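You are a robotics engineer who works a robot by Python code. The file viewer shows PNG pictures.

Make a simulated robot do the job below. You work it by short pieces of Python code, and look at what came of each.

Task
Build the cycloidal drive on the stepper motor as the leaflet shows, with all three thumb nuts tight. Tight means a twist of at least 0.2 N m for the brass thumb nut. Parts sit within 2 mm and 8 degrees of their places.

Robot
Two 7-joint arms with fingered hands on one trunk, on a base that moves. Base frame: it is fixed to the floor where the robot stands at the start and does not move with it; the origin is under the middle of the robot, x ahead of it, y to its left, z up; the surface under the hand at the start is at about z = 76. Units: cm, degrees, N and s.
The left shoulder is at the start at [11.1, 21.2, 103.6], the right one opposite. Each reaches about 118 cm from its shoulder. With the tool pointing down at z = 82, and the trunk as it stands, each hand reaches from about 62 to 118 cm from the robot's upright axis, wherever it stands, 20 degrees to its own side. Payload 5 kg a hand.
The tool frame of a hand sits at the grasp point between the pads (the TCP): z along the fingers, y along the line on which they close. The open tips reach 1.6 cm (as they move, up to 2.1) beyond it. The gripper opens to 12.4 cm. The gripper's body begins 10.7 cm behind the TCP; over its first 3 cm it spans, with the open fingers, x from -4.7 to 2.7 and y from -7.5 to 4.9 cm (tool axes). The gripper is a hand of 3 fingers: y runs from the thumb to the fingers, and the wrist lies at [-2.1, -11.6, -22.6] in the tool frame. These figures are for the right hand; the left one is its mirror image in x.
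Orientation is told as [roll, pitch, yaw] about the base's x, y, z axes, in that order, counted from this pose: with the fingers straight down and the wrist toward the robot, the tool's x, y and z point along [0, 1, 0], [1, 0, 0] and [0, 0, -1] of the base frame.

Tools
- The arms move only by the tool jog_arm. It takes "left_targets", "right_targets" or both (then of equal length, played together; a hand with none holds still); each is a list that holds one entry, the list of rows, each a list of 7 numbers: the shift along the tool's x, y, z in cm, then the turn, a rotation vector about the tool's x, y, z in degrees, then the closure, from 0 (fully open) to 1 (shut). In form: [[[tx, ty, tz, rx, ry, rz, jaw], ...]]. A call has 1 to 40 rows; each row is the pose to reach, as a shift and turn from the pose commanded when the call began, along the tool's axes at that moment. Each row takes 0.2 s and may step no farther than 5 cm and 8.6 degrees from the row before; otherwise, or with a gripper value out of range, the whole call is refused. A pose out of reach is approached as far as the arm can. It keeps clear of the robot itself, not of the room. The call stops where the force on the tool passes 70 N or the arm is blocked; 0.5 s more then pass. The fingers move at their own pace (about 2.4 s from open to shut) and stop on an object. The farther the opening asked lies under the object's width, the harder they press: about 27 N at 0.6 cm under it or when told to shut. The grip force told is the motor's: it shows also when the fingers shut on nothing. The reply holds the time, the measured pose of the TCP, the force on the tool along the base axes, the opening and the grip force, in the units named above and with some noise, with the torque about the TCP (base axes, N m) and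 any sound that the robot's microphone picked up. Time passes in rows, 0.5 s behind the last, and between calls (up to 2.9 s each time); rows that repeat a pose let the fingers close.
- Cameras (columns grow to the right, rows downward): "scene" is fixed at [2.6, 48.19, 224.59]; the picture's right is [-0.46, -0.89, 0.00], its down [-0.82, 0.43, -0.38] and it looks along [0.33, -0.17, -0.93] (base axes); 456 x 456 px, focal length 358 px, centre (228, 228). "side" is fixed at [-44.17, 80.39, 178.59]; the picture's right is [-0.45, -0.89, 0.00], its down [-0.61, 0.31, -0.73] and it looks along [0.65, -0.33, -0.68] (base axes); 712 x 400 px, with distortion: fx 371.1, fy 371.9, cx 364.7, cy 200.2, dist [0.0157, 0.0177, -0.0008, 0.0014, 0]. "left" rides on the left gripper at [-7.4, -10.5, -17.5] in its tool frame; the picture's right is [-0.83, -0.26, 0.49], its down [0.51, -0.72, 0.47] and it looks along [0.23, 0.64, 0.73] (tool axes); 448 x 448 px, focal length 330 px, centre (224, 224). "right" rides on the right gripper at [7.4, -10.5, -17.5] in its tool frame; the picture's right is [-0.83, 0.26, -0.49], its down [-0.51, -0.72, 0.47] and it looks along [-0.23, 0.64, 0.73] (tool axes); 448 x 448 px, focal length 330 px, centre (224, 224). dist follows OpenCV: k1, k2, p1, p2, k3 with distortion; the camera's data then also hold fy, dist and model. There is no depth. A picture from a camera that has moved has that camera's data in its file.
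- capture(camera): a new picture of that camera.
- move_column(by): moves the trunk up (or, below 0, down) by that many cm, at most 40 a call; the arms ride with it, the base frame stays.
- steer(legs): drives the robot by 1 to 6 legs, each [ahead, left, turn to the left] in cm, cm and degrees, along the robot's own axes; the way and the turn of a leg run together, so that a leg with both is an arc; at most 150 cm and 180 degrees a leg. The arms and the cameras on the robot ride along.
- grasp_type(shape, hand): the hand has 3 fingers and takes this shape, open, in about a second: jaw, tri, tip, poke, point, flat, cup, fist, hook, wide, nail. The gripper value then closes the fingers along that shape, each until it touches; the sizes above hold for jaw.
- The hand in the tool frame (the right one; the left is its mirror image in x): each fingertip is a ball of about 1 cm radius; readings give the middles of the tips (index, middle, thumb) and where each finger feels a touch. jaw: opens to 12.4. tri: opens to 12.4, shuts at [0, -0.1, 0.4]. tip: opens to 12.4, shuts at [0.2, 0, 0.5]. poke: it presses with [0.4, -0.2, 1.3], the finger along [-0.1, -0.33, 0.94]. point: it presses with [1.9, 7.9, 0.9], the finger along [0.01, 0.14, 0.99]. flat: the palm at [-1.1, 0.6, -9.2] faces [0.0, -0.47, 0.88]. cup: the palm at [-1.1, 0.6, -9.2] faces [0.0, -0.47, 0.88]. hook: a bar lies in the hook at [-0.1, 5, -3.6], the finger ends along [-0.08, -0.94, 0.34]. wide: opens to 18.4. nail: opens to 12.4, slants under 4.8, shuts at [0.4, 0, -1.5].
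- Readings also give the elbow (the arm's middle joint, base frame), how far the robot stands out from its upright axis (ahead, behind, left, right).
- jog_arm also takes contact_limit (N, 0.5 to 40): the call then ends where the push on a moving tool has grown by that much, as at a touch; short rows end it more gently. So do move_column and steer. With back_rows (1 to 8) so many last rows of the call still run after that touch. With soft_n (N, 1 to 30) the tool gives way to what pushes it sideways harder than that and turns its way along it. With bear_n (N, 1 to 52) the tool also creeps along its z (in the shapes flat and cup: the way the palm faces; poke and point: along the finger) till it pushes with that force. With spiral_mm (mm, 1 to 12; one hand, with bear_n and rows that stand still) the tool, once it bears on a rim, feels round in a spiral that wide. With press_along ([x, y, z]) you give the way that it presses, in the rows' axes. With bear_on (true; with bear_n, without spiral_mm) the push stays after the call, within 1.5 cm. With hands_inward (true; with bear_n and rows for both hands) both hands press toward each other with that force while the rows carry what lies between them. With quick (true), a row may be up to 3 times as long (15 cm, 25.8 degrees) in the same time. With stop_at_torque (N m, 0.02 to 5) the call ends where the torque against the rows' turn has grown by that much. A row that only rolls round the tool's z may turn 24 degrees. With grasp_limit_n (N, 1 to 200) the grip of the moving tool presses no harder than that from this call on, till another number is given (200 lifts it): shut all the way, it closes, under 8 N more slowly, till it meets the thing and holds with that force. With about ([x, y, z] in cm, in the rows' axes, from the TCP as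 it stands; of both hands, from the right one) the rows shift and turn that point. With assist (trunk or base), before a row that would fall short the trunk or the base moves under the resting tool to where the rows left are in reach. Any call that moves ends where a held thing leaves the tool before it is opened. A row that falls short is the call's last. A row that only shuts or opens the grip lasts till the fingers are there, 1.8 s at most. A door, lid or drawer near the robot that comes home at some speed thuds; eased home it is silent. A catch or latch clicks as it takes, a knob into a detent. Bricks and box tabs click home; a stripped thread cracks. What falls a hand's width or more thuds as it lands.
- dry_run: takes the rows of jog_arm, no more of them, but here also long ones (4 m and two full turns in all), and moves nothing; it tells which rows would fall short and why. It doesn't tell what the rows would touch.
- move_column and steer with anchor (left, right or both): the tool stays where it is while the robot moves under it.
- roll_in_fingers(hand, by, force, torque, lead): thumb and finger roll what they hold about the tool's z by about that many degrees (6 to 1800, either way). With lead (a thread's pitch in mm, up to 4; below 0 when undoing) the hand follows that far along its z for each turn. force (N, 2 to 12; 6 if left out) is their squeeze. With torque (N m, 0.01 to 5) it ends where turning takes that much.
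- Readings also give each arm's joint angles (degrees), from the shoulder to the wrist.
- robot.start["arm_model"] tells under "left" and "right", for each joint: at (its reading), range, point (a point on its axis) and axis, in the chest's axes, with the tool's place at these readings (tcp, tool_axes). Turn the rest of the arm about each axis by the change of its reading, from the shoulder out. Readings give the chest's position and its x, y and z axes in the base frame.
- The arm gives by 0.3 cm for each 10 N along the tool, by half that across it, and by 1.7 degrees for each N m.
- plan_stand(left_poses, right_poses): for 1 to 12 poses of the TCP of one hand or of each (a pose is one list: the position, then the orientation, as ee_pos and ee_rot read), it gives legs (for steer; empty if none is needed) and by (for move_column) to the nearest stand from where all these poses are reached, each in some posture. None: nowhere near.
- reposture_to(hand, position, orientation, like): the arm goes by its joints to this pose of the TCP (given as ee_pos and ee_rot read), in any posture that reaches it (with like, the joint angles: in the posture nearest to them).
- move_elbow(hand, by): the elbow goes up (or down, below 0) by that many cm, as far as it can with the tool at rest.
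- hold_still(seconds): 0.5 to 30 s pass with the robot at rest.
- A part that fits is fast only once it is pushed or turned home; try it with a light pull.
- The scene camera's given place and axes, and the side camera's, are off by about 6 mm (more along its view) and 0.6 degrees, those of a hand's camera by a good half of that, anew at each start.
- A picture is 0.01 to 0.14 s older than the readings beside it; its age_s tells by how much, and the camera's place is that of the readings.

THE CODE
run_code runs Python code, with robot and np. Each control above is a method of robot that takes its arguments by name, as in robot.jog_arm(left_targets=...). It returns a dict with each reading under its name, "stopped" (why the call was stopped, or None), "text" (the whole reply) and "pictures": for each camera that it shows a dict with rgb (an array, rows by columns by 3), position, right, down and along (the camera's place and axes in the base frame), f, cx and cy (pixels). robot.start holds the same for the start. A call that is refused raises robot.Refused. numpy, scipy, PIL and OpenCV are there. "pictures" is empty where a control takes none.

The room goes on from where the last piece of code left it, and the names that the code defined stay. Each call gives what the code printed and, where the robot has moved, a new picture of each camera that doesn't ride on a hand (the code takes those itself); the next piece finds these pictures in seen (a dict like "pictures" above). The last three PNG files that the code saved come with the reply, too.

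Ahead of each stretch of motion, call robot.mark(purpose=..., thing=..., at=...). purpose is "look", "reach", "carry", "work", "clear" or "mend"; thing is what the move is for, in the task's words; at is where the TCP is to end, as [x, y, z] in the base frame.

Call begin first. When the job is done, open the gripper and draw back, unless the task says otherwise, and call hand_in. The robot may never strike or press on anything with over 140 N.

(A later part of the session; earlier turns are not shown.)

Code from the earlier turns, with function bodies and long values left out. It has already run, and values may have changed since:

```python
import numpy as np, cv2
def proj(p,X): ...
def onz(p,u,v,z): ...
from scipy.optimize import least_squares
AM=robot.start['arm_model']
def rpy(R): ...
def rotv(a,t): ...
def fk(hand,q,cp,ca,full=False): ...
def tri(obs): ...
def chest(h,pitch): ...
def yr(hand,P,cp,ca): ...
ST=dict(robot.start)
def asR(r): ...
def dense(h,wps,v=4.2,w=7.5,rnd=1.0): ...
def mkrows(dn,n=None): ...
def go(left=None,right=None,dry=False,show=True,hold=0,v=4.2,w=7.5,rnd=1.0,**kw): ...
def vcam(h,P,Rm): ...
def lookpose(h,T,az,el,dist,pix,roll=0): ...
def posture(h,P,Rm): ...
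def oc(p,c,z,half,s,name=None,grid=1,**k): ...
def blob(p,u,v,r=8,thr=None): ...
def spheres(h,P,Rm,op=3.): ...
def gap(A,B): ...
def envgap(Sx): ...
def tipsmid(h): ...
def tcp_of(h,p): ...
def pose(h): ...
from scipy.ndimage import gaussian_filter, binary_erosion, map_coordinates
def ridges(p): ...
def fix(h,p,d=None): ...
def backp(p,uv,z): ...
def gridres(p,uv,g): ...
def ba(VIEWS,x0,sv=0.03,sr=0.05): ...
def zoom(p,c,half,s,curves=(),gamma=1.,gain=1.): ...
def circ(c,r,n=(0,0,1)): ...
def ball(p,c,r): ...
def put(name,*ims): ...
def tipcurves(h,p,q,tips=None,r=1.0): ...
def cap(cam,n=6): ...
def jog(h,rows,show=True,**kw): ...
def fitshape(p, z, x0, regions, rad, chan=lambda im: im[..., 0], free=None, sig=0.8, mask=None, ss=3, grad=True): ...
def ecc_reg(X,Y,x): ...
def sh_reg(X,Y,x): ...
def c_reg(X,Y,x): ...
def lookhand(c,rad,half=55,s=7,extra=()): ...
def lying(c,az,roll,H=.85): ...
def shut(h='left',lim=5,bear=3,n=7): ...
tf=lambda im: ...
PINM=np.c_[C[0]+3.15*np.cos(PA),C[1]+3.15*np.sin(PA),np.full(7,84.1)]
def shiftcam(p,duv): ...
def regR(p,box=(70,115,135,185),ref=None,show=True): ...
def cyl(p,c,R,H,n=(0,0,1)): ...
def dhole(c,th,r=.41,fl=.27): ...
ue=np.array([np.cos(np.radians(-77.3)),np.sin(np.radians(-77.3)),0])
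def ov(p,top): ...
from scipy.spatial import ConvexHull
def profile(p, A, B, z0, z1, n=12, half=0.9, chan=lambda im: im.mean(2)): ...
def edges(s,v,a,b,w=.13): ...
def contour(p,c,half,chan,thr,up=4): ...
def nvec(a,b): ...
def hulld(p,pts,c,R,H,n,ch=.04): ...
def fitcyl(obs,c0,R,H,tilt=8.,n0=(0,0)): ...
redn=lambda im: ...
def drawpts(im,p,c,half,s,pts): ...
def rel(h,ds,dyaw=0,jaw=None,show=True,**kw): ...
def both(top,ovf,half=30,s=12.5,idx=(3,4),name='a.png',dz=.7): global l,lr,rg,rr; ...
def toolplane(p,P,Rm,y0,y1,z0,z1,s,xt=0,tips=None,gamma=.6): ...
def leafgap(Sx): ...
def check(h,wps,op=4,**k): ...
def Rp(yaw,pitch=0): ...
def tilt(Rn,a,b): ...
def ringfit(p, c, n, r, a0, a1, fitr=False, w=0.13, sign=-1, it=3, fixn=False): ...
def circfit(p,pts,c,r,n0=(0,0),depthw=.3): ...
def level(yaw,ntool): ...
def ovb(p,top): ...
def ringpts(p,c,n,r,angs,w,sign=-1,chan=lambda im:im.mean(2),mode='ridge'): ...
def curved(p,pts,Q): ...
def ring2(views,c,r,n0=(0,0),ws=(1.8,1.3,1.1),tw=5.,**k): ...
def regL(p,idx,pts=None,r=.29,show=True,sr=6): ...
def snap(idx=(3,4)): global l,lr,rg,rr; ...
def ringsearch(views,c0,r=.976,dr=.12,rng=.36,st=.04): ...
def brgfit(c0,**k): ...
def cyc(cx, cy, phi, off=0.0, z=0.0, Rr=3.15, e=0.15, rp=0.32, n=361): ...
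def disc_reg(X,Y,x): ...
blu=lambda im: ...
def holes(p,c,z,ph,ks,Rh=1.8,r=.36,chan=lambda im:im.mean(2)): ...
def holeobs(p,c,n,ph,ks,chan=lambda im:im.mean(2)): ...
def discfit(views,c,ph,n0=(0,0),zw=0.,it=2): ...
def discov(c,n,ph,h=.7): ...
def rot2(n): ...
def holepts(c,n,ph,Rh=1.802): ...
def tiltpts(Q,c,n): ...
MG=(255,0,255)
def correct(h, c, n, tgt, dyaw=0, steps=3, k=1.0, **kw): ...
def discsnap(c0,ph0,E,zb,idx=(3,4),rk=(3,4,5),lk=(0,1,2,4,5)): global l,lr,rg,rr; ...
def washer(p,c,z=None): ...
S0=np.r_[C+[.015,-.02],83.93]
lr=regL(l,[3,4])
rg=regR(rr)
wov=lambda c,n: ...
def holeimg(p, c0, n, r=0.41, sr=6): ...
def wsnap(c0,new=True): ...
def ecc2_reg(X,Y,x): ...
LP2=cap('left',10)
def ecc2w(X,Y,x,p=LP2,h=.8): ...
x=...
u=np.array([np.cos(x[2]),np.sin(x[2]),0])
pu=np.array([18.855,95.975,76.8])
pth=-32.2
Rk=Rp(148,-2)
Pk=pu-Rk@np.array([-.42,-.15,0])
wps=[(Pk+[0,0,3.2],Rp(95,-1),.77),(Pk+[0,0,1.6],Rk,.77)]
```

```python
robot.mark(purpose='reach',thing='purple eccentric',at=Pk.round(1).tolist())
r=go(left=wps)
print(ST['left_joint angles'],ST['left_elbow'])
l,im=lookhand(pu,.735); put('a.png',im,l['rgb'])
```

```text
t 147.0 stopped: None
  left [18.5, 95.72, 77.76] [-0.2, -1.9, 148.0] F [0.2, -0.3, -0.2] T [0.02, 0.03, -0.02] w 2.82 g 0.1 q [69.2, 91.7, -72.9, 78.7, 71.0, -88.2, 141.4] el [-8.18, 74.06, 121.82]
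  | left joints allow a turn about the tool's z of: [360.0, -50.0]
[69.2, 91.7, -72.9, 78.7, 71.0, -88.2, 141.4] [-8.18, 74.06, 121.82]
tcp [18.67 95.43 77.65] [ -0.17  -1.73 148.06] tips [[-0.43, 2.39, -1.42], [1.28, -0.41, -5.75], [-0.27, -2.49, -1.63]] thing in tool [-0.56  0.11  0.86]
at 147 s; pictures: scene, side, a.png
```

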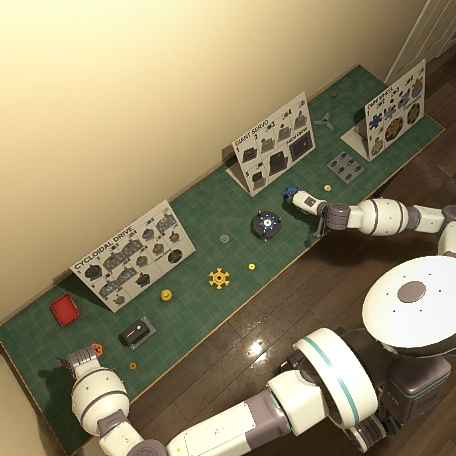

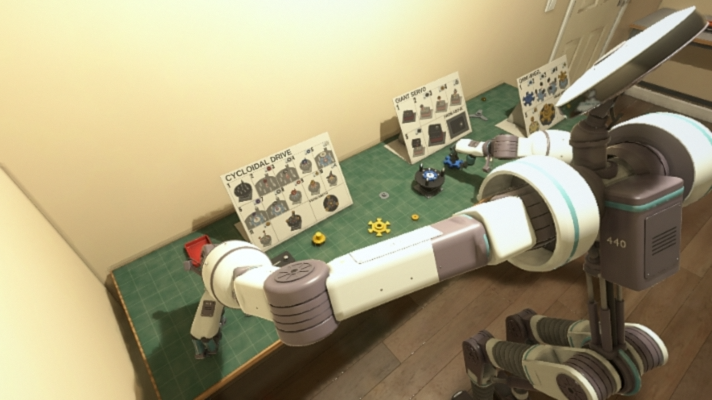

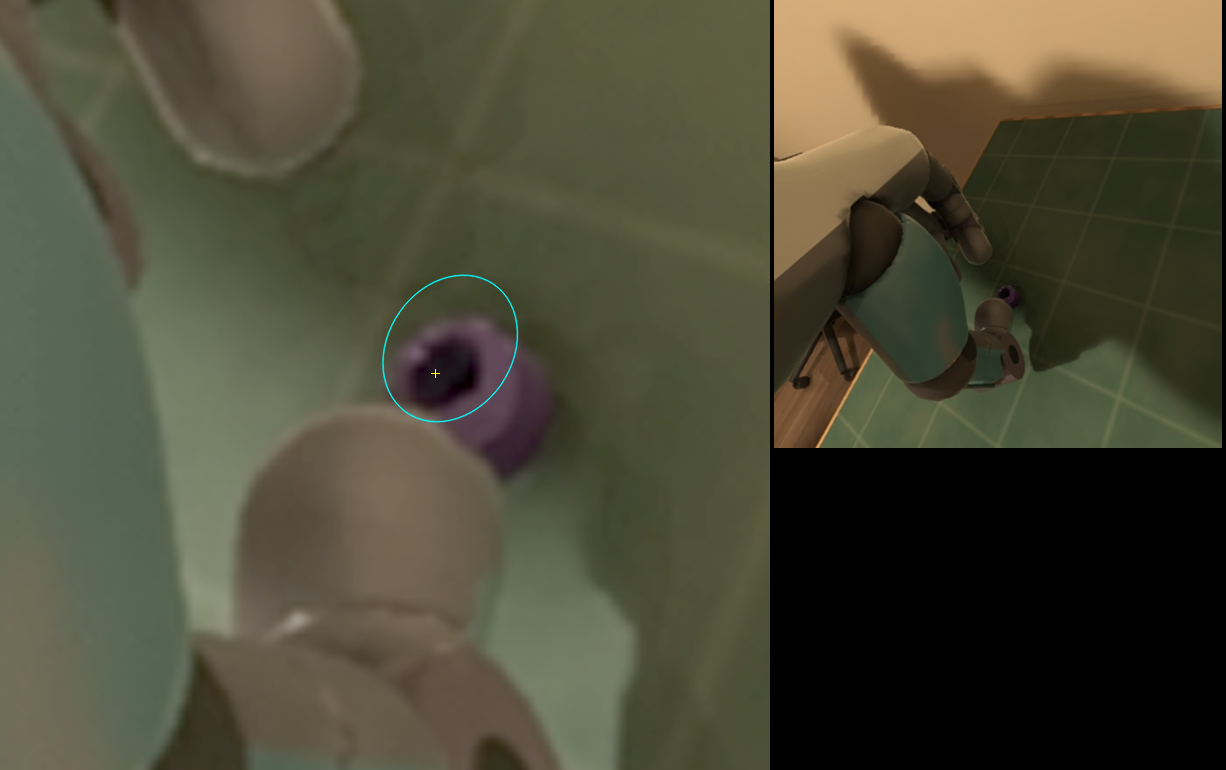

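```python
for i in range(3):
    print(pose('left')[0].round(3))
LP3=cap('left',10); P_,R_=tcp_of('left',LP3); print(P_,rpy(R_))
def mkw(p,z,h=.75):
    def reg(X,Y,x):
        r=ecc2_reg(X,Y,x); o=p['position']; d=np.full(X.shape,9.)
        for t in np.linspace(0,h,9):
            k=(o[2]-z)/(o[2]-z+t); cx,cy=o[0]+(x[0]-o[0])*k,o[1]+(x[1]-o[1])*k
            d=np.minimum(d,np.hypot(X-cx,Y-cy)-x[3]*k)
        return r+[d]
    return reg
c0=onz(LP3,222-55+455/7,295-55+382/7,76.8); print(c0)
msk=lambda X,Y,rgb:~((rgb[...,0]>rgb[...,1]*1.05)&(rgb[...,1]>rgb[...,2]*1.1))
x,e,sg=fitshape(LP3,76.8,[c0[0],c0[1],np.radians(-32),.735,.16,.41,.28],mkw(LP3,76.8),1.3,lambda im:im[...,2]-im[...,1]*.7,free=[0,1],mask=msk); print(x.round(3),e,sg)
c3=np.array([x[0],x[1],76.8])
print('tri',tri([(LP2,*proj(LP2,pu)),(LP3,*proj(LP3,c3))]))
put('a.png',zoom(LP3,c3,25,8,cyl(LP3,c3,.735,.75)+[dhole(c3-.165*u,pth+180,.41,.285)],gamma=.6),zoom(LP3,c3,25,8,[],gamma=.6))
print('in tool',R_.T@(c3-P_))
```

```text
[18.669 95.427 77.652]
[18.669 95.427 77.652]
[18.669 95.427 77.652]
[18.66921848 95.42684515 77.65176838] [ -0.1729769   -1.7250706  148.05879009]
[19.13991188 95.74145545 76.8       ]
[19.125 95.636 -0.559  0.735  0.16   0.41   0.28 ] 1.5 0.9
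tri [18.94694135 95.79660957 76.75970585]
in tool [-0.41572567 -0.30138266  0.8443367 ]
at 147 s; pictures: a.png
```

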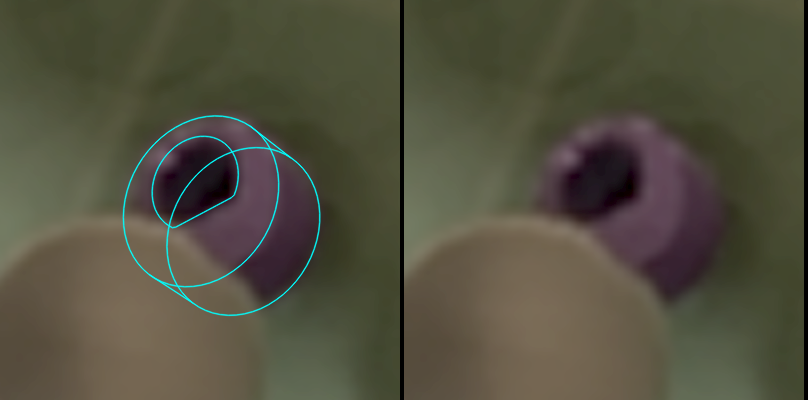

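```python
r=robot.capture(camera='left'); print([k for k in r]); print(r['text'][:600])
```

```text
['stopped', 'text', 'taken', 'pictures']
taken
at 147 s; pictures: none, as the robot has not moved
```

```python
d=R_@np.array([0.0,-.10,0]); d[2]=0
r=rel('left',[d*.6+[0,0,-.7],d+[0,0,-1.35],d+[0,0,-1.72]],contact_limit=5)
l,im=lookhand(c3,.735); 
put('a.png',im)
```

```text
t 148.1 stopped: None
  left [18.6, 95.59, 75.82] [-0.2, -1.9, 148.0] F [-0.4, 0.2, -0.5] T [0.03, 0.04, 0.0] w 2.82 g 0.0 q [68.2, 90.4, -73.4, 77.6, 70.9, -86.8, 141.9] el [-7.4, 73.77, 121.09]
  | left joints allow a turn about the tool's z of: [360.0, -50.0]
tcp [18.63 95.5  75.93] [ -0.15  -1.76 147.99] tips [[-0.43, 2.39, -1.42], [1.28, -0.41, -5.75], [-0.27, -2.49, -1.63]] thing in tool [-0.38 -0.32 -0.88]
at 148 s; pictures: scene, side, a.png
```

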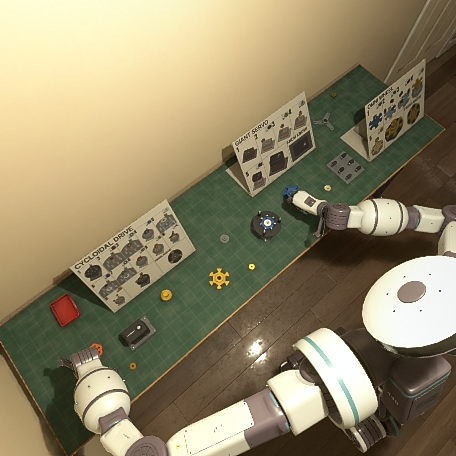

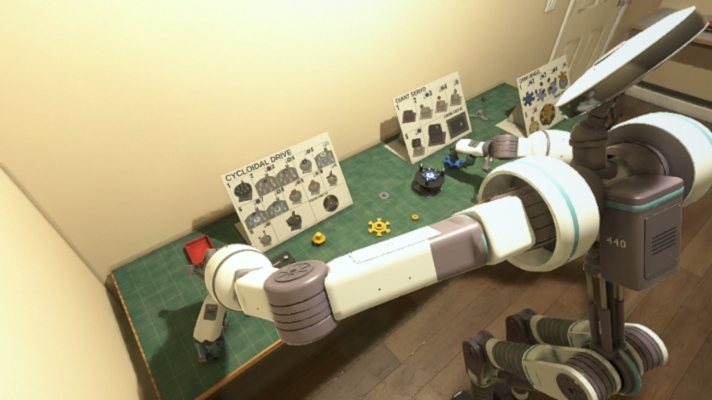

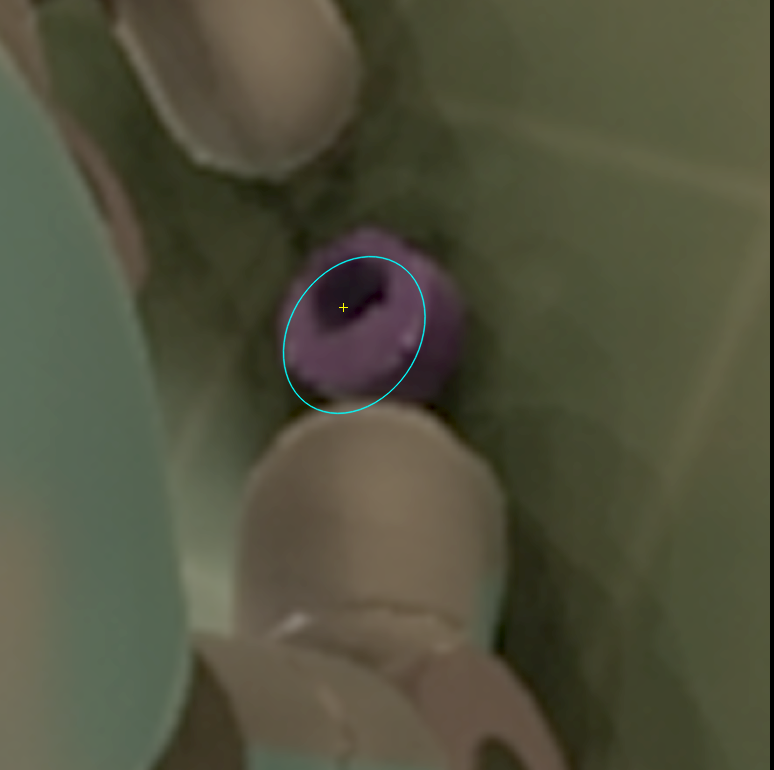

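```python
r=shut('left',4,0,7)
print(r['text'][-900:])
l,im=lookhand(P_*0+tcp_of('left',cap('left',1))[0]+R_@[-.42,-.15,-.85],.735); put('a.png',im)
```

```text
t 150.7 stopped: None
  left [18.72, 95.57, 75.9] [-0.3, -1.9, 147.9] F [-1.2, 0.6, 1.2] T [0.0, -0.02, 0.02] w 0.53 g 3.8 q [68.3, 90.5, -73.4, 77.7, 70.9, -86.8, 141.9] el [-7.7, 74.11, 120.97]
  | left_mean force: [-0.25, 0.07, 0.97]
  | left_touch: [[-0.46, 0.42, -0.7], -, [-0.46, -1.14, -0.77]]
  | right_mean force: [0.06, 0.01, -0.04]
  | left joints allow a turn about the tool's z of: [360.0, -50.0]
]]
left_touch: [[-0.46, 0.42, -0.7], -, [-0.46, -1.14, -0.77]]
left_joint angles: [68.3, 90.5, -73.4, 77.7, 70.9, -86.8, 141.9]
left_elbow: [-7.7, 74.11, 120.97]
right_ee_pos: [49.97, -11.45, 82.65]
right_ee_rot: [-14.9, -17.6, 24.0]
right_contact_force: [0.0, -1.1, -0.2]
right_mean force: [0.06, 0.01, -0.04]
right_ft_torque: [-0.03, -0.01, 0.02]
right_width: 1.71
right_gripper_force: 0.1
right_shape: jaw
right_fingertips: [[0.77, 1.86, 0.47], [-1.55, 1.77, 0.45], [0.01, -1.8, 0.27]]
right_joint angles: [65.5, 53.9, -60.3, 125.8, 9.2, -62.1, 46.9]
right_elbow: [9.05, -53.2, 99.6]
left joints allow a turn about the tool's z of: [360.0, -50.0]
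trunk travel left (down, up): [-42.3, 14.1]
robot x, y, heading: [-18.1, 4.42, -0.1]
stands out: [73.8, 26.3, 95.5, 66.8]
chest position: [-12.44, 5.0, 123.85]
chest axes: [[0.8827, -0.0041, -0.4699], [0.0047, 1.0, 0.0002], [0.4699, -0.0024, 0.8827]]
tcp [18.58 95.43 75.91] [ -0.35  -1.77 147.93] tips [[-0.55, 1.04, -1.32], [1.25, -0.42, -6.58], [-0.4, -1.75, -1.57]] thing in tool [-0.42 -0.15 -0.85]
at 151 s; pictures: scene, side, a.png
```

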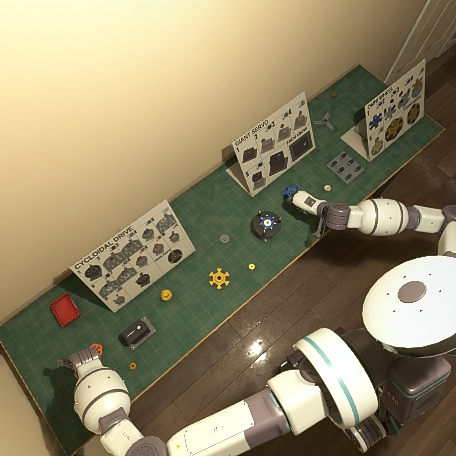

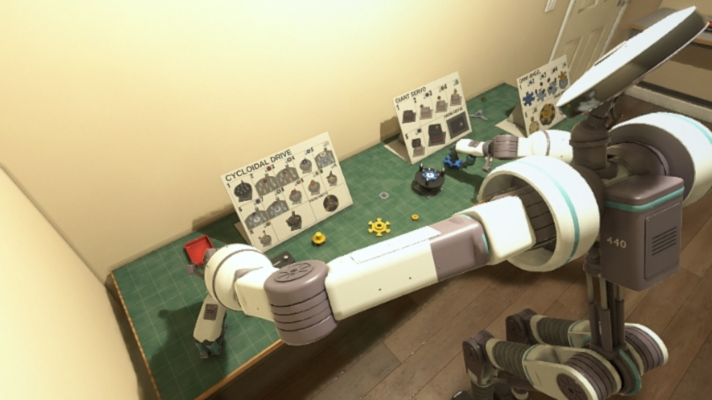

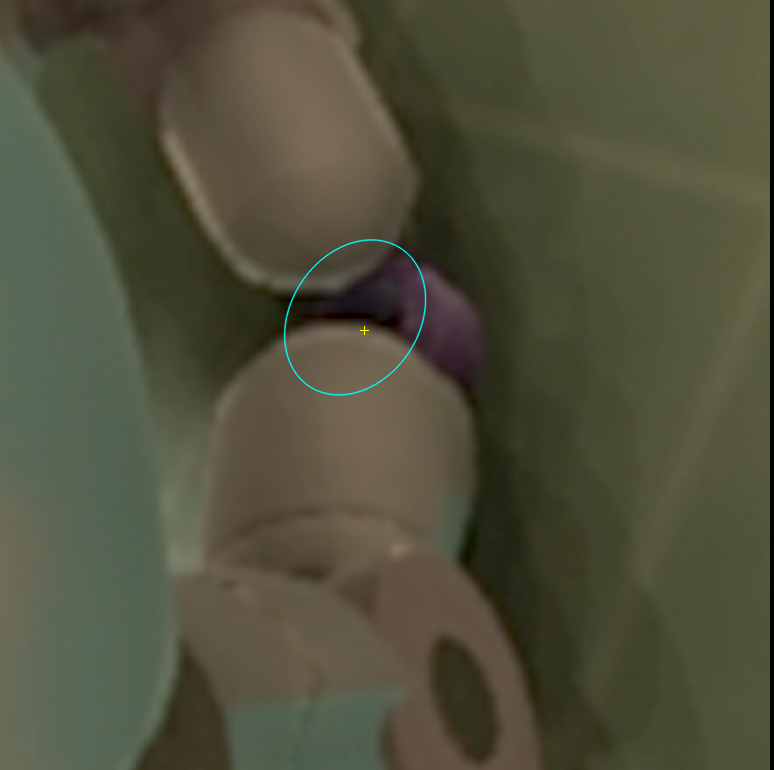

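```python
r=rel('left',[[0,0,.05],[0,0,.17]],jaw=.91)
r=shut('left',4,0,4)
l,im=lookhand(tcp_of('left',cap('left',1))[0]+R_@[-.46,-.3,-.72],.735); put('a.png',im)
```

```text
t 152.2 stopped: None
  left [18.64, 95.59, 76.13] [-0.2, -1.9, 147.9] F [-1.1, 0.1, 0.1] T [0.0, 0.03, -0.01] w 1.16 g 0.0 q [68.3, 90.4, -73.3, 77.5, 70.9, -86.9, 141.8] el [-7.7, 74.11, 120.97]
  | left joints allow a turn about the tool's z of: [360.0, -50.0]
t 153.6 stopped: None
  left [18.63, 95.58, 76.14] [-0.3, -1.9, 147.9] F [0.4, 0.6, 0.5] T [-0.01, -0.01, 0.02] w 0.62 g 3.6 q [68.3, 90.4, -73.3, 77.5, 70.9, -86.9, 141.8] el [-7.7, 74.11, 120.97]
  | left_mean force: [-0.14, -0.05, 0.46]
  | left_touch: [[-0.46, 0.6, -0.51], -, [-0.54, -0.74, -0.53]]
  | right_mean force: [0.05, -0.01, -0.05]
  | left joints allow a turn about the tool's z of: [360.0, -50.0]
tcp [18.61 95.53 76.02] [ -0.2   -1.76 147.84] tips [[-0.58, 1.33, -1.37], [1.31, -0.43, -6.47], [-0.34, -1.48, -1.56]] thing in tool [-0.46 -0.3  -0.72]
at 154 s; pictures: scene, side, a.png
```

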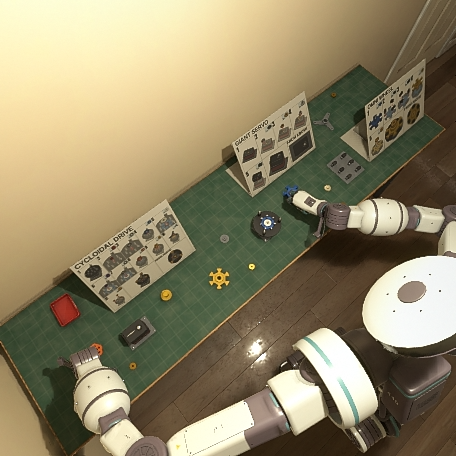

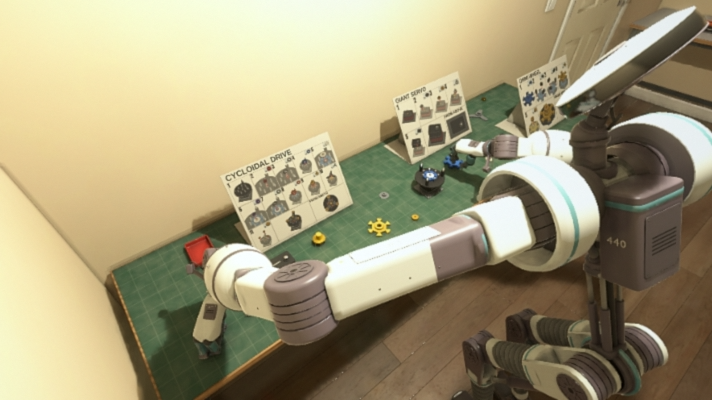

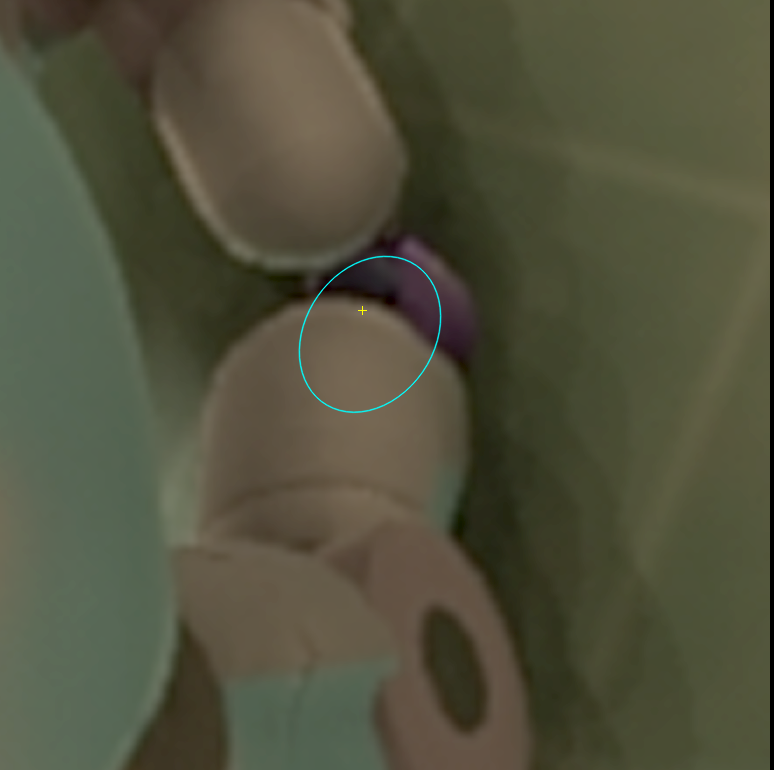

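```python
P0_,R0p=tcp_of('left',l); ctool=np.array([-.5,-.07,-.68]); ntool=R0p.T@[0,0,1.]
E2=np.array([S0[0]+.16*np.cos(np.radians(102.8)),S0[1]+.16*np.sin(np.radians(102.8)),83.95])
Rf=level(-77.15,ntool); print(rpy(Rf))
Pf=E2+[0,0,1.45]-Rf@ctool; print(Pf)
wps=[(P0_+[0,0,1.2],R0p,1,.8),(P0_+[0,-1,6],level(135,ntool),1,2.5),((20,85,90),level(80,ntool),1),((26,62,91),level(20,ntool),1),((34,35,90.5),level(-35,ntool),1),((Pf[0]-1,Pf[1]+2,88.5),level(-75,ntool),1),((Pf[0],Pf[1],87.6),Rf,1,1.5),(Pf,Rf,1,1.5)]
check('left',wps,op=1.5,w=8.2,v=4.6)
r=go(left=wps,dry=True,w=8.2,v=4.6)
```

```text
[ -0.1999002   -1.76260601 -77.14692496]
[48.50493701  4.3680637  84.72073534]
rows 38 leaflet gap 16.2 other hand 5.8
rows 38 left hand would fall short: row 26 (row 26: joint 4 at its end (1 is at the shoulder); short by 3.8 cm and 317.0 degrees; another posture of the arm reaches the last pose; with assist the robot looks for a place from which the rows are in reach)
left fingertips at the last pose, as now bent (base frame): [[48.6, 3.2, 85.9], [50.1, 5.5, 91.0], [48.3, 6.0, 86.0]]
at 154 s; pictures: scene, side
```

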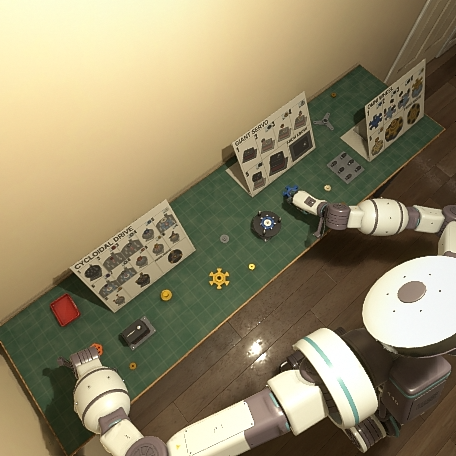

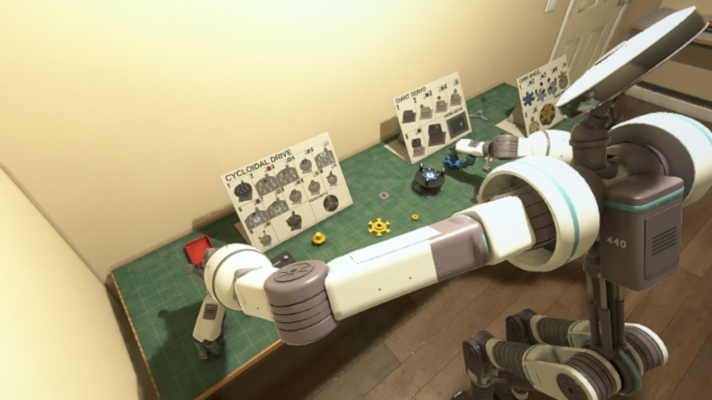

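```python
def mkrows(dn,n=None):
    t,D,(a,b),fin,P0,Ra=dn
    n=n or int(np.ceil(b-a)); ts=np.linspace(a,b,n+1)[1:]
    E=np.stack([np.interp(ts,t,D[:,k]) for k in range(8)],1); E[-1]=fin
    q=E[:,3:7]/np.linalg.norm(E[:,3:7],axis=1)[:,None]
    if q[0,3]<0: q=-q
    s=np.linalg.norm(q[:,:3],axis=1); rv=q[:,:3]/np.maximum(s,1e-9)[:,None]*np.degrees(2*np.arctan2(s,q[:,3]))[:,None]
    return np.c_[(E[:,:3]-P0)@Ra,rv,np.clip(E[:,7],0,1)]
rows=mkrows(dense('left',wps,4.6,8.2)); print(np.abs(np.diff(rows[:,3:6],axis=0)).max(0), np.linalg.norm(np.diff(rows[:,:3],axis=0),axis=1).max())
r=robot.dry_run(left_targets=[rows.round(4).tolist()]); print(r['text'])
```

```text
[0.0280801  0.24767296 8.04833978] 4.517007704216159
every row is in reach
left fingertips at the last pose, as now bent (base frame): [[48.6, 3.2, 85.9], [50.1, 5.5, 91.0], [48.3, 6.0, 86.0]]
at 154 s; pictures: scene, side
```

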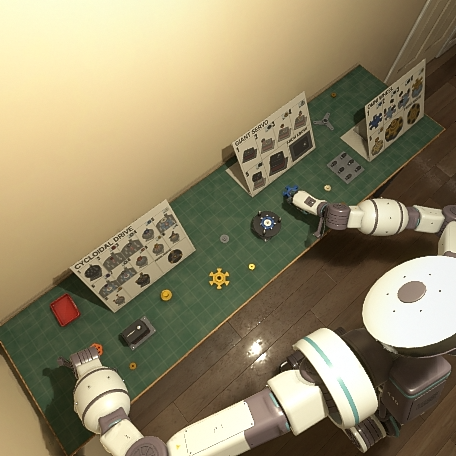

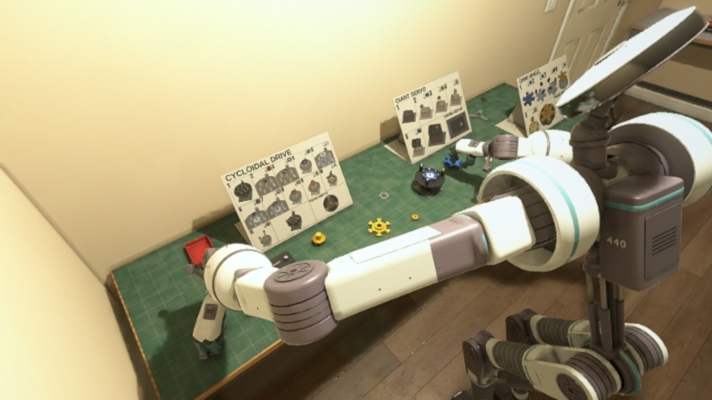

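```python
robot.mark(purpose='carry',thing='purple eccentric',at=(Pf-[0,0,1.1]).round(1).tolist())
r=go(left=wps,w=8.2,v=4.6)
P_,R_=pose('left'); top=P_+R_@ctool
def ovp(p,top,n=(0,0,1)): return cyl(p,top,.735,.77,n)+[dhole(top-.16*np.array([-ue[0],-ue[1],0]),282.8,.41,.28)]+[(dhole(S0,282.8,.375,.225),(255,255,0))]+[(circ(T,.32),MG) for T in PINM]
both(top,ovp,half=36,s=10,dz=.9)
```

```text
t 161.7 stopped: None
  left [48.88, 4.51, 84.41] [-0.3, -1.5, -76.7] F [-0.6, 0.4, 0.4] T [0.06, 0.0, 0.01] w 0.62 g 4.3 q [77.1, 35.1, -56.0, 105.1, 73.3, -68.1, -21.2] el [21.77, 51.01, 97.56]
  | left_touch: [[-0.29, 0.71, -0.69], -, [-0.5, -0.76, -0.52]]
  | left joints allow a turn about the tool's z of: [170.0, -170.0]
left shifts [[-0.14, 0.65], [0.7, 0.46]]
right shift [ 0.63 -0.44] 0.75
tcp [48.84  4.44 84.44] [ -0.19  -1.45 -76.68]
at 162 s; pictures: scene, side, a.png
```

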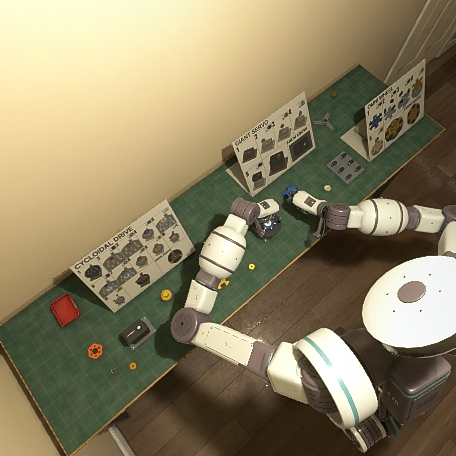

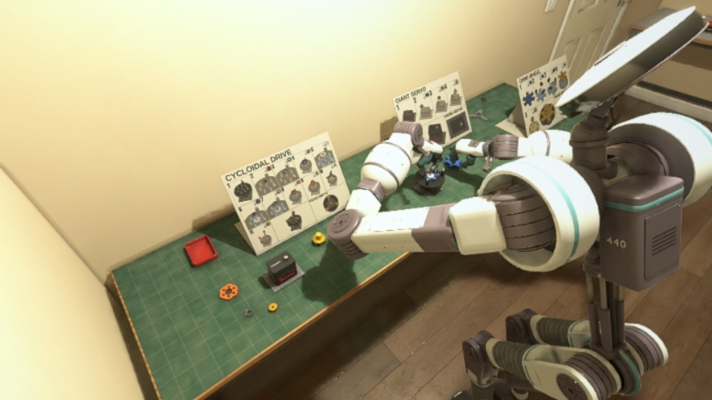

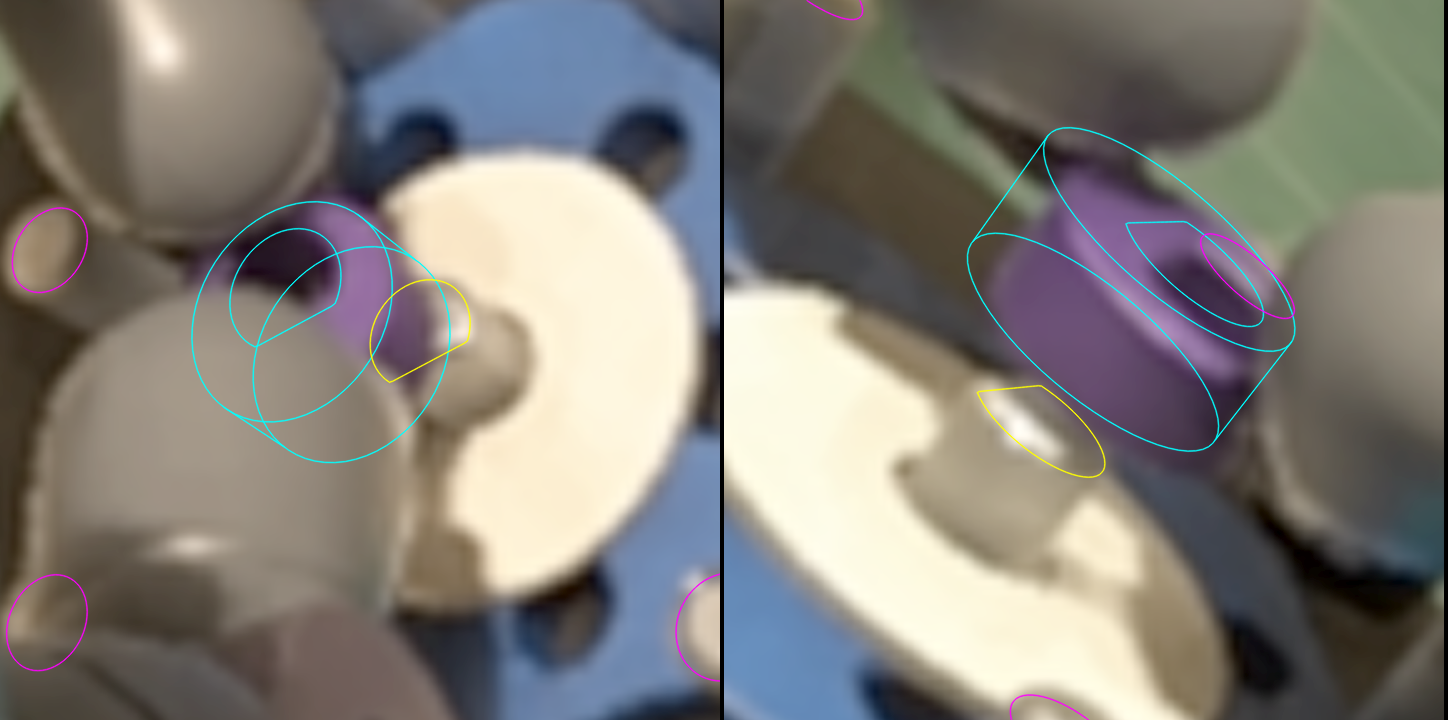

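```python
pch=lambda im:(np.minimum(im[...,0],im[...,2])-im[...,1])/(im.mean(2)+25)
ims=[]
for p in(lr,rg):
    c=proj(p,top-[0,0,.4]).astype(int); I=pch(p['rgb'].astype(float))[c[1]-25:c[1]+25,c[0]-25:c[0]+25]
    ims.append(np.repeat(cv2.resize(np.clip(I*400+60,0,255).astype(np.uint8),None,fx=12,fy=12,interpolation=cv2.INTER_CUBIC)[...,None],3,2))
put('b.png',*ims)
put('a.png',*[zoom(p,top-[0,0,.4],25,12,[],gamma=.7) for p in(lr,rg)])
```

```text
at 162 s; pictures: b.png, a.png
```

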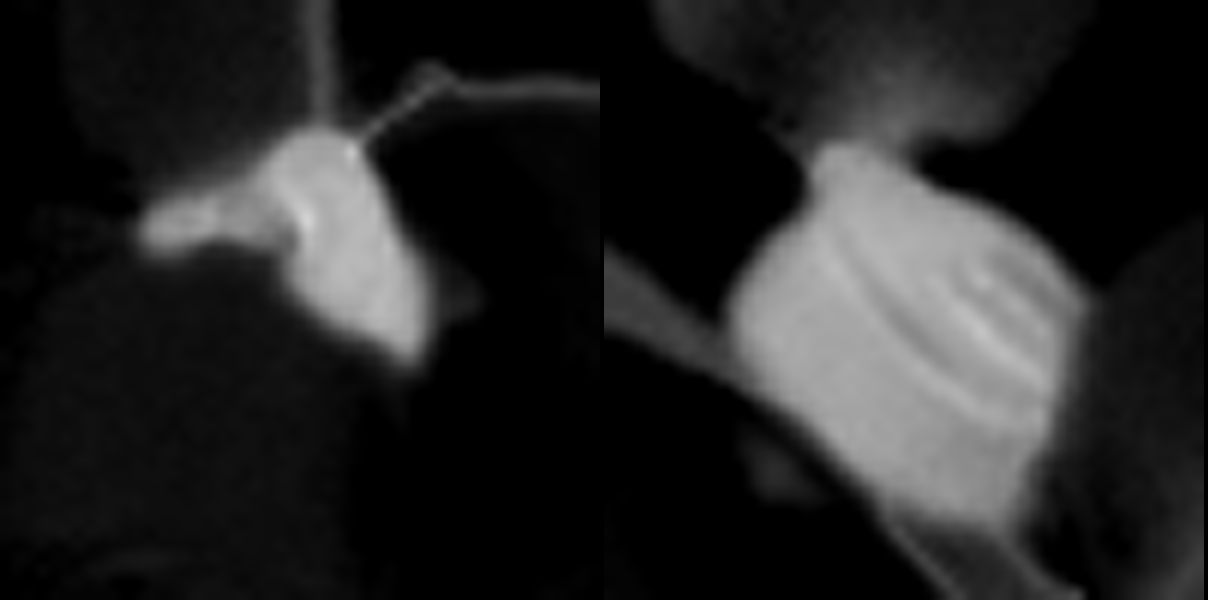

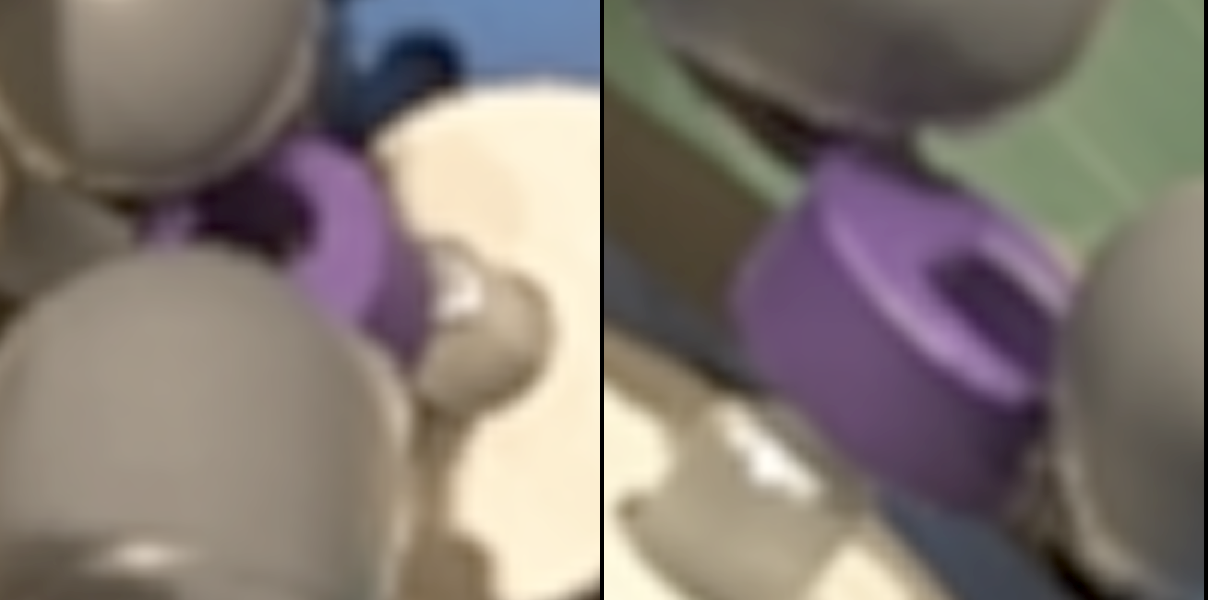

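```python
from matplotlib.path import Path as MPath
```

```text
Traceback (most recent call last):
  File "code120", line 1, in <module>
    from matplotlib.path import Path as MPath
ModuleNotFoundError: No module named 'matplotlib'
at 162 s; pictures: none, as the robot has not moved
```

```python
def frame(x):
    return rot2(nvec(x[3],x[4]))@rotv([0,0,1],np.radians(x[5]))
def ring(r,z,cx=0,cy=0,n=72):
    t=np.linspace(0,2*np.pi,n,endpoint=False); return np.c_[cx+r*np.cos(t),cy+r*np.sin(t),np.full(n,z)]
def resamp(Q,step=1.):
    Q=np.vstack([Q,Q[:1]]); s=np.r_[0,np.cumsum(np.linalg.norm(np.diff(Q,axis=0),axis=1))]; t=np.arange(0,s[-1],step)
    return np.c_[np.interp(t,s,Q[:,0]),np.interp(t,s,Q[:,1])]
def hullsd(Q,pts):
    E=ConvexHull(Q).equations; return (pts@E[:,:2].T+E[:,2]).max(1)
def inpoly(poly,pts): 
    poly=np.array(poly,np.float32); return np.array([cv2.pointPolygonTest(poly,(float(a),float(b)),False)>=0 for a,b in pts])
def edgefit(views,x0,shapes,prior=None,it=6,w=2.0,mincon=14,show=True,sc=.3):
    # views: (picture, list of (shape index, ok(pts,cin,cout))) ; shapes: convex point sets in the part's frame
    x=np.array(x0,float); prior=np.array(prior if prior is not None else [0,0,0,.05,.05,.05])
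    for k in range(it):
        obs=[]; F=frame(x)
        for p,lst in views:
            im=p['rgb'].astype(float)
            for si,ok in lst:
                Q=proj(p,x[:3]+shapes[si]@F.T); H=Q[ConvexHull(Q).vertices]; q=resamp(H,.8); tq=np.roll(q,-1,0)-np.roll(q,1,0); nq=np.c_[tq[:,1],-tq[:,0]]; nq/=np.linalg.norm(nq,axis=1)[:,None]
                ww=w*(1.5 if k<2 else 1); s=np.linspace(-ww,ww,41); U=q[:,None]+s[None,:,None]*nq[:,None]
                pr=np.stack([map_coordinates(im[...,c],[U[...,1]-.5,U[...,0]-.5],order=3,mode='nearest') for c in range(3)],-1)
                ci,co=pr[:,:4].mean(1),pr[:,-4:].mean(1); d=co-ci; con=np.linalg.norm(d,axis=1); al=((pr-ci[:,None])*d[:,None]).sum(-1)/np.maximum(con,1)[:,None]**2
                gr=np.gradient(al,axis=1); i=np.argmax(gr[:,2:-2],1)+2; g3=np.stack([gr[np.arange(len(i)),i+j] for j in(-1,0,1)],1); off=s[i]+(s[1]-s[0])*np.clip(.5*(g3[:,0]-g3[:,2])/np.minimum(g3[:,0]-2*g3[:,1]+g3[:,2],-1e-9),-1,1)
                pts=q+off[:,None]*nq; m=(con>mincon)&(i>2)&(i<38)&ok(q,ci,co)
                if m.sum(): obs.append((p,si,pts[m]))
        def f(y):
            F=frame(y); return np.r_[np.concatenate([hullsd(proj(p,y[:3]+shapes[si]@F.T),pts) for p,si,pts in obs]),(y-x0)*prior]
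        s_=least_squares(f,x,loss='cauchy',f_scale=sc*(2 if k<2 else 1),x_scale=[.05]*3+[3]*3,diff_step=None,jac=lambda y:np.stack([(f(y+d)-f(y-d))/(2*np.abs(d).sum()) for d in np.diag([.003]*3+[.1]*3)],1)); x=s_.x
    if show: print('fit',x.round(3),'n',[len(o[2]) for o in obs],'mad',np.median(np.abs(s_.fun)).round(2))
    return x,obs
def drawfit(p,x,shapes,obs,c,half,s,extra=(),gamma=.7):
    im=zoom(p,c,half,s,list(extra),gamma=gamma); o=(proj(p,c) if len(c)==3 else np.array(c))-half; F=frame(x)
    for S_ in shapes:
        Q=proj(p,x[:3]+S_@F.T); cv2.polylines(im,[np.int32(((Q[ConvexHull(Q).vertices]-o)*s-.5)*16)],True,(0,255,255),1,cv2.LINE_AA,4)
    for q,si,pts in obs:
        if q is p:
            for t in (pts-o)*s: cv2.circle(im,(int(t[0]),int(t[1])),1,(255,60,0),-1)
    return im
def Dshape(e=.16,r=.41,fl=.28,z=0):
    Q=ring(r,z); Q[:,0]=np.minimum(Q[:,0],fl)-e; return Q
def purple(R=.735,H=.75,ch=.04): return [np.vstack([ring(R-ch,0),ring(R,-ch),ring(R,-H+ch),ring(R-ch,-H)]),ring(R-.01,-.02),Dshape()]
isp=lambda c:(np.minimum(c[:,0],c[:,2])-c[:,1])/(c.mean(1)+25)>.13
grey=lambda c:(np.abs(c[:,0]-c[:,1]*1.1)<.1*c[:,1]+3)&(np.abs(c[:,1]-c[:,2]*1.12)<.12*c[:,1]+3)&(c.mean(1)<170)
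def zp(p,c,half,s,pts): return proj(p,c)-half+np.array(pts,float)/s
cc=top-[0,0,.4]
mL=zp(lr,cc,25,12,[(270,110),(480,110),(480,380),(400,350),(290,270),(270,220)]); mL2=zp(lr,cc,25,12,[(100,205),(215,205),(215,245),(100,260)])
mR=zp(rg,cc,25,12,[(80,260),(170,215),(230,215),(330,180),(480,230),(440,330),(400,480),(380,560),(80,400)])
okL=lambda q:inpoly(mL,q)|inpoly(mL2,q); okR=lambda q:inpoly(mR,q)
vw=[(lr,[(0,lambda q,a,b:okL(q)&isp(a)&~isp(b)),(1,lambda q,a,b:okL(q)&isp(a)&isp(b)),(2,lambda q,a,b:okL(q)&isp(b)&(a.sum(1)<b.sum(1)))]),(rg,[(0,lambda q,a,b:okR(q)&isp(a)&~isp(b)),(1,lambda q,a,b:okR(q)&isp(a)&isp(b)),(2,lambda q,a,b:okR(q)&isp(b)&(a.sum(1)<b.sum(1)))])]
t0=tri([(lr,*(proj(lr,top)+[-1.2,-1.])),(rg,*(proj(rg,top)+[1.5,3.3]))]); print(t0,top)
for H in(.7,.8):
    sh=purple(H=H); xP,obs=edgefit(vw,np.r_[t0,0,0,102.8],sh,w=1.6)
put('a.png',*[drawfit(p,xP,sh,obs,cc,25,12,[(dhole(S0,282.8,.375,.225),(255,255,0))]) for p in(lr,rg)])
```

```text
[48.45180386  4.28375645 85.02991042] [48.34042956  4.40665844 85.11612282]
fit [ 48.417   4.278  84.982  -2.206  -1.729 116.25 ] n [21, 12, 19, 55, 30, 33] mad 0.21
fit [ 48.418   4.277  85.031  -5.613  -3.311 110.374] n [29, 13, 18, 46, 30, 34] mad 0.19
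at 162 s; pictures: a.png
```

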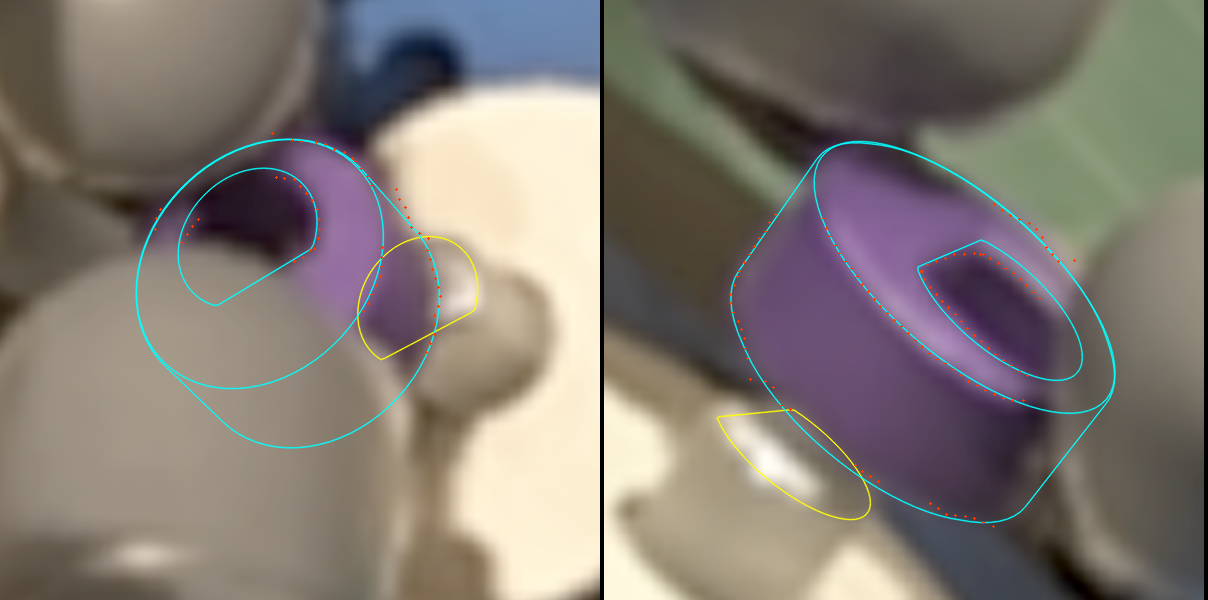

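```python
for H in(.7,.75,.8):
  for rh,fl in((.39,.26),(.37,.24)):
    sh=purple(H=H); sh[2]=Dshape(.155,rh,fl); xq,obs=edgefit(vw,np.r_[48.418,4.277,85.0,-3,-2,105],sh,w=1.6,prior=[0,0,0,.02,.02,.01])
sh=purple(H=.75); sh[2]=Dshape(.155,.38,.25); xP,obs=edgefit(vw,np.r_[48.418,4.277,85.0,-3,-2,105],sh,w=1.6,prior=[0,0,0,.02,.02,.01])
put('a.png',*[drawfit(p,xP,sh,obs,cc,25,12,[(dhole(S0,282.8,.375,.225),(255,255,0))]) for p in(lr,rg)])
put('b.png',oc(rg,xP[:2],xP[2],1.2,200,gamma=.7),oc(lr,xP[:2],xP[2],1.2,200,gamma=.7))
```

```text
fit [ 48.412   4.276  84.998  -3.282  -2.288 112.268] n [26, 14, 17, 57, 30, 34] mad 0.21
fit [ 48.407   4.278  85.018  -4.733  -3.204 103.055] n [27, 13, 17, 57, 30, 32] mad 0.19
fit [ 48.415   4.278  85.015  -4.493  -2.882 106.42 ] n [25, 14, 18, 56, 30, 33] mad 0.14
fit [ 48.409   4.278  85.022  -4.99   -3.162 102.198] n [27, 12, 18, 58, 30, 32] mad 0.16
fit [ 48.42    4.278  85.029  -5.575  -3.448 104.613] n [30, 14, 20, 44, 30, 34] mad 0.16
fit [48.415  4.279 85.035 -5.873 -3.601 99.246] n [31, 14, 18, 45, 30, 33] mad 0.17
fit [ 48.412   4.278  85.018  -4.787  -2.98  104.008] n [25, 14, 17, 56, 30, 33] mad 0.15
at 162 s; pictures: a.png, b.png
```

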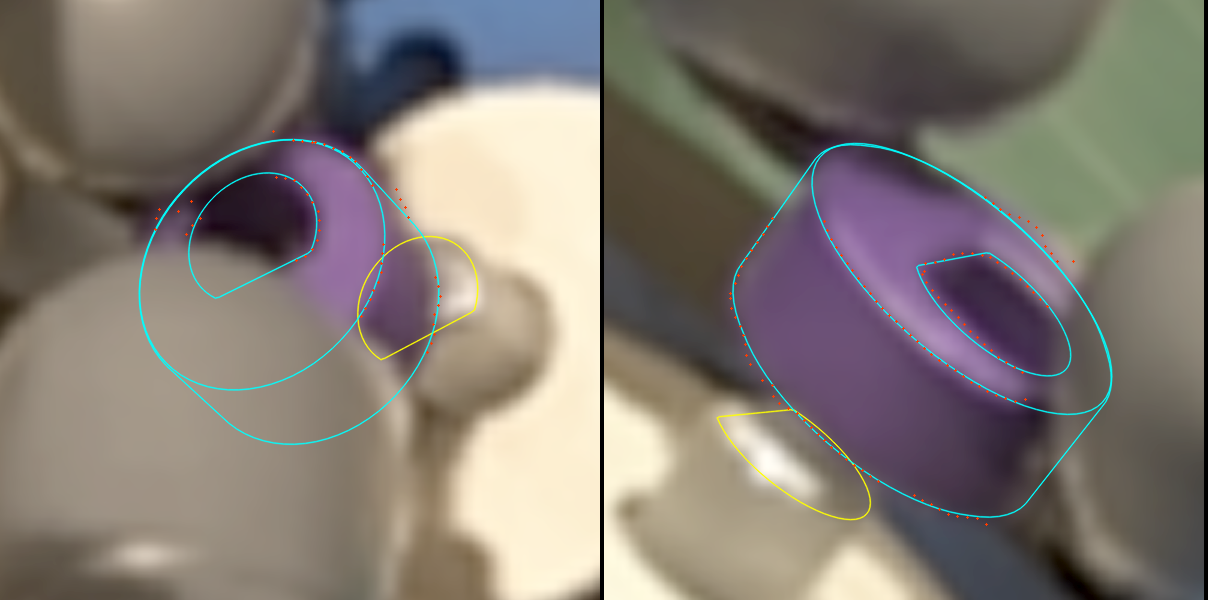

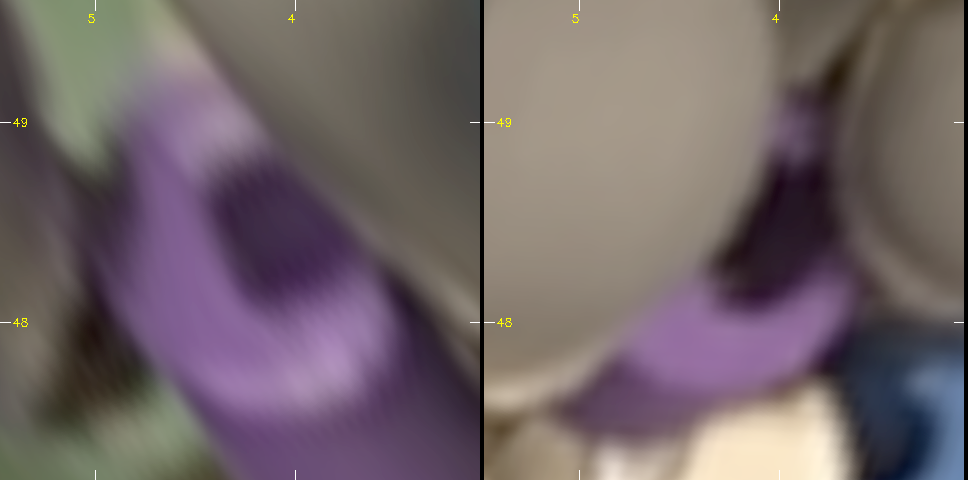

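```python
nP=nvec(-4.3,-2.8); tgt=np.array([E2[0],E2[1],84.88])
r=correct('left',xP[:3],nP,tgt,dyaw=-2.5,steps=3)
def pfit(x0,n=4):
    global cc,vw,mL,mL2,mR
    snap()
    return None
l_old=l; d_l=None
P_,R_=snap()
dR=proj(rg,tgt)-proj(rg,xP[:3]); mR=mR+dR
xP2,obs=None,None
c_l=tgt
vw=[(lr,vw[0][1]),(rg,vw[1][1])]
xP2,obs=edgefit(vw,np.r_[tgt,0,0,102.8],sh,w=1.6,prior=[0,0,0,.02,.02,.01])
put('a.png',*[drawfit(p,xP2,sh,obs,tgt-[0,0,.5],25,12,[(dhole(S0,282.8,.375,.225),(255,255,0))]) for p in(lr,rg)])
```

```text
t 162.5 stopped: None
  left [48.35, 4.46, 84.21] [-5.0, -3.4, -79.2] F [-0.1, 0.4, -0.3] T [-0.04, 0.03, -0.04] w 0.61 g 4.0 q [76.6, 34.6, -54.8, 102.0, 80.4, -69.1, -25.9] el [21.31, 50.59, 96.7]
  | left_touch: [[-0.37, 0.57, -0.61], -, [-0.58, -0.83, -0.66]]
  | left joints allow a turn about the tool's z of: [160.0, -110.0]
left shifts [[-1.93, 0.08], [-1.41, -0.05]]
right shift [ 0.71 -0.69] 0.67
tcp [48.56  4.47 84.45] [ -5.    -3.41 -79.34]
fit [ 48.072   4.36   84.892   1.244   0.282 112.234] n [17, 12, 12, 49, 27, 29] mad 0.17
at 162 s; pictures: scene, side, a.png
```

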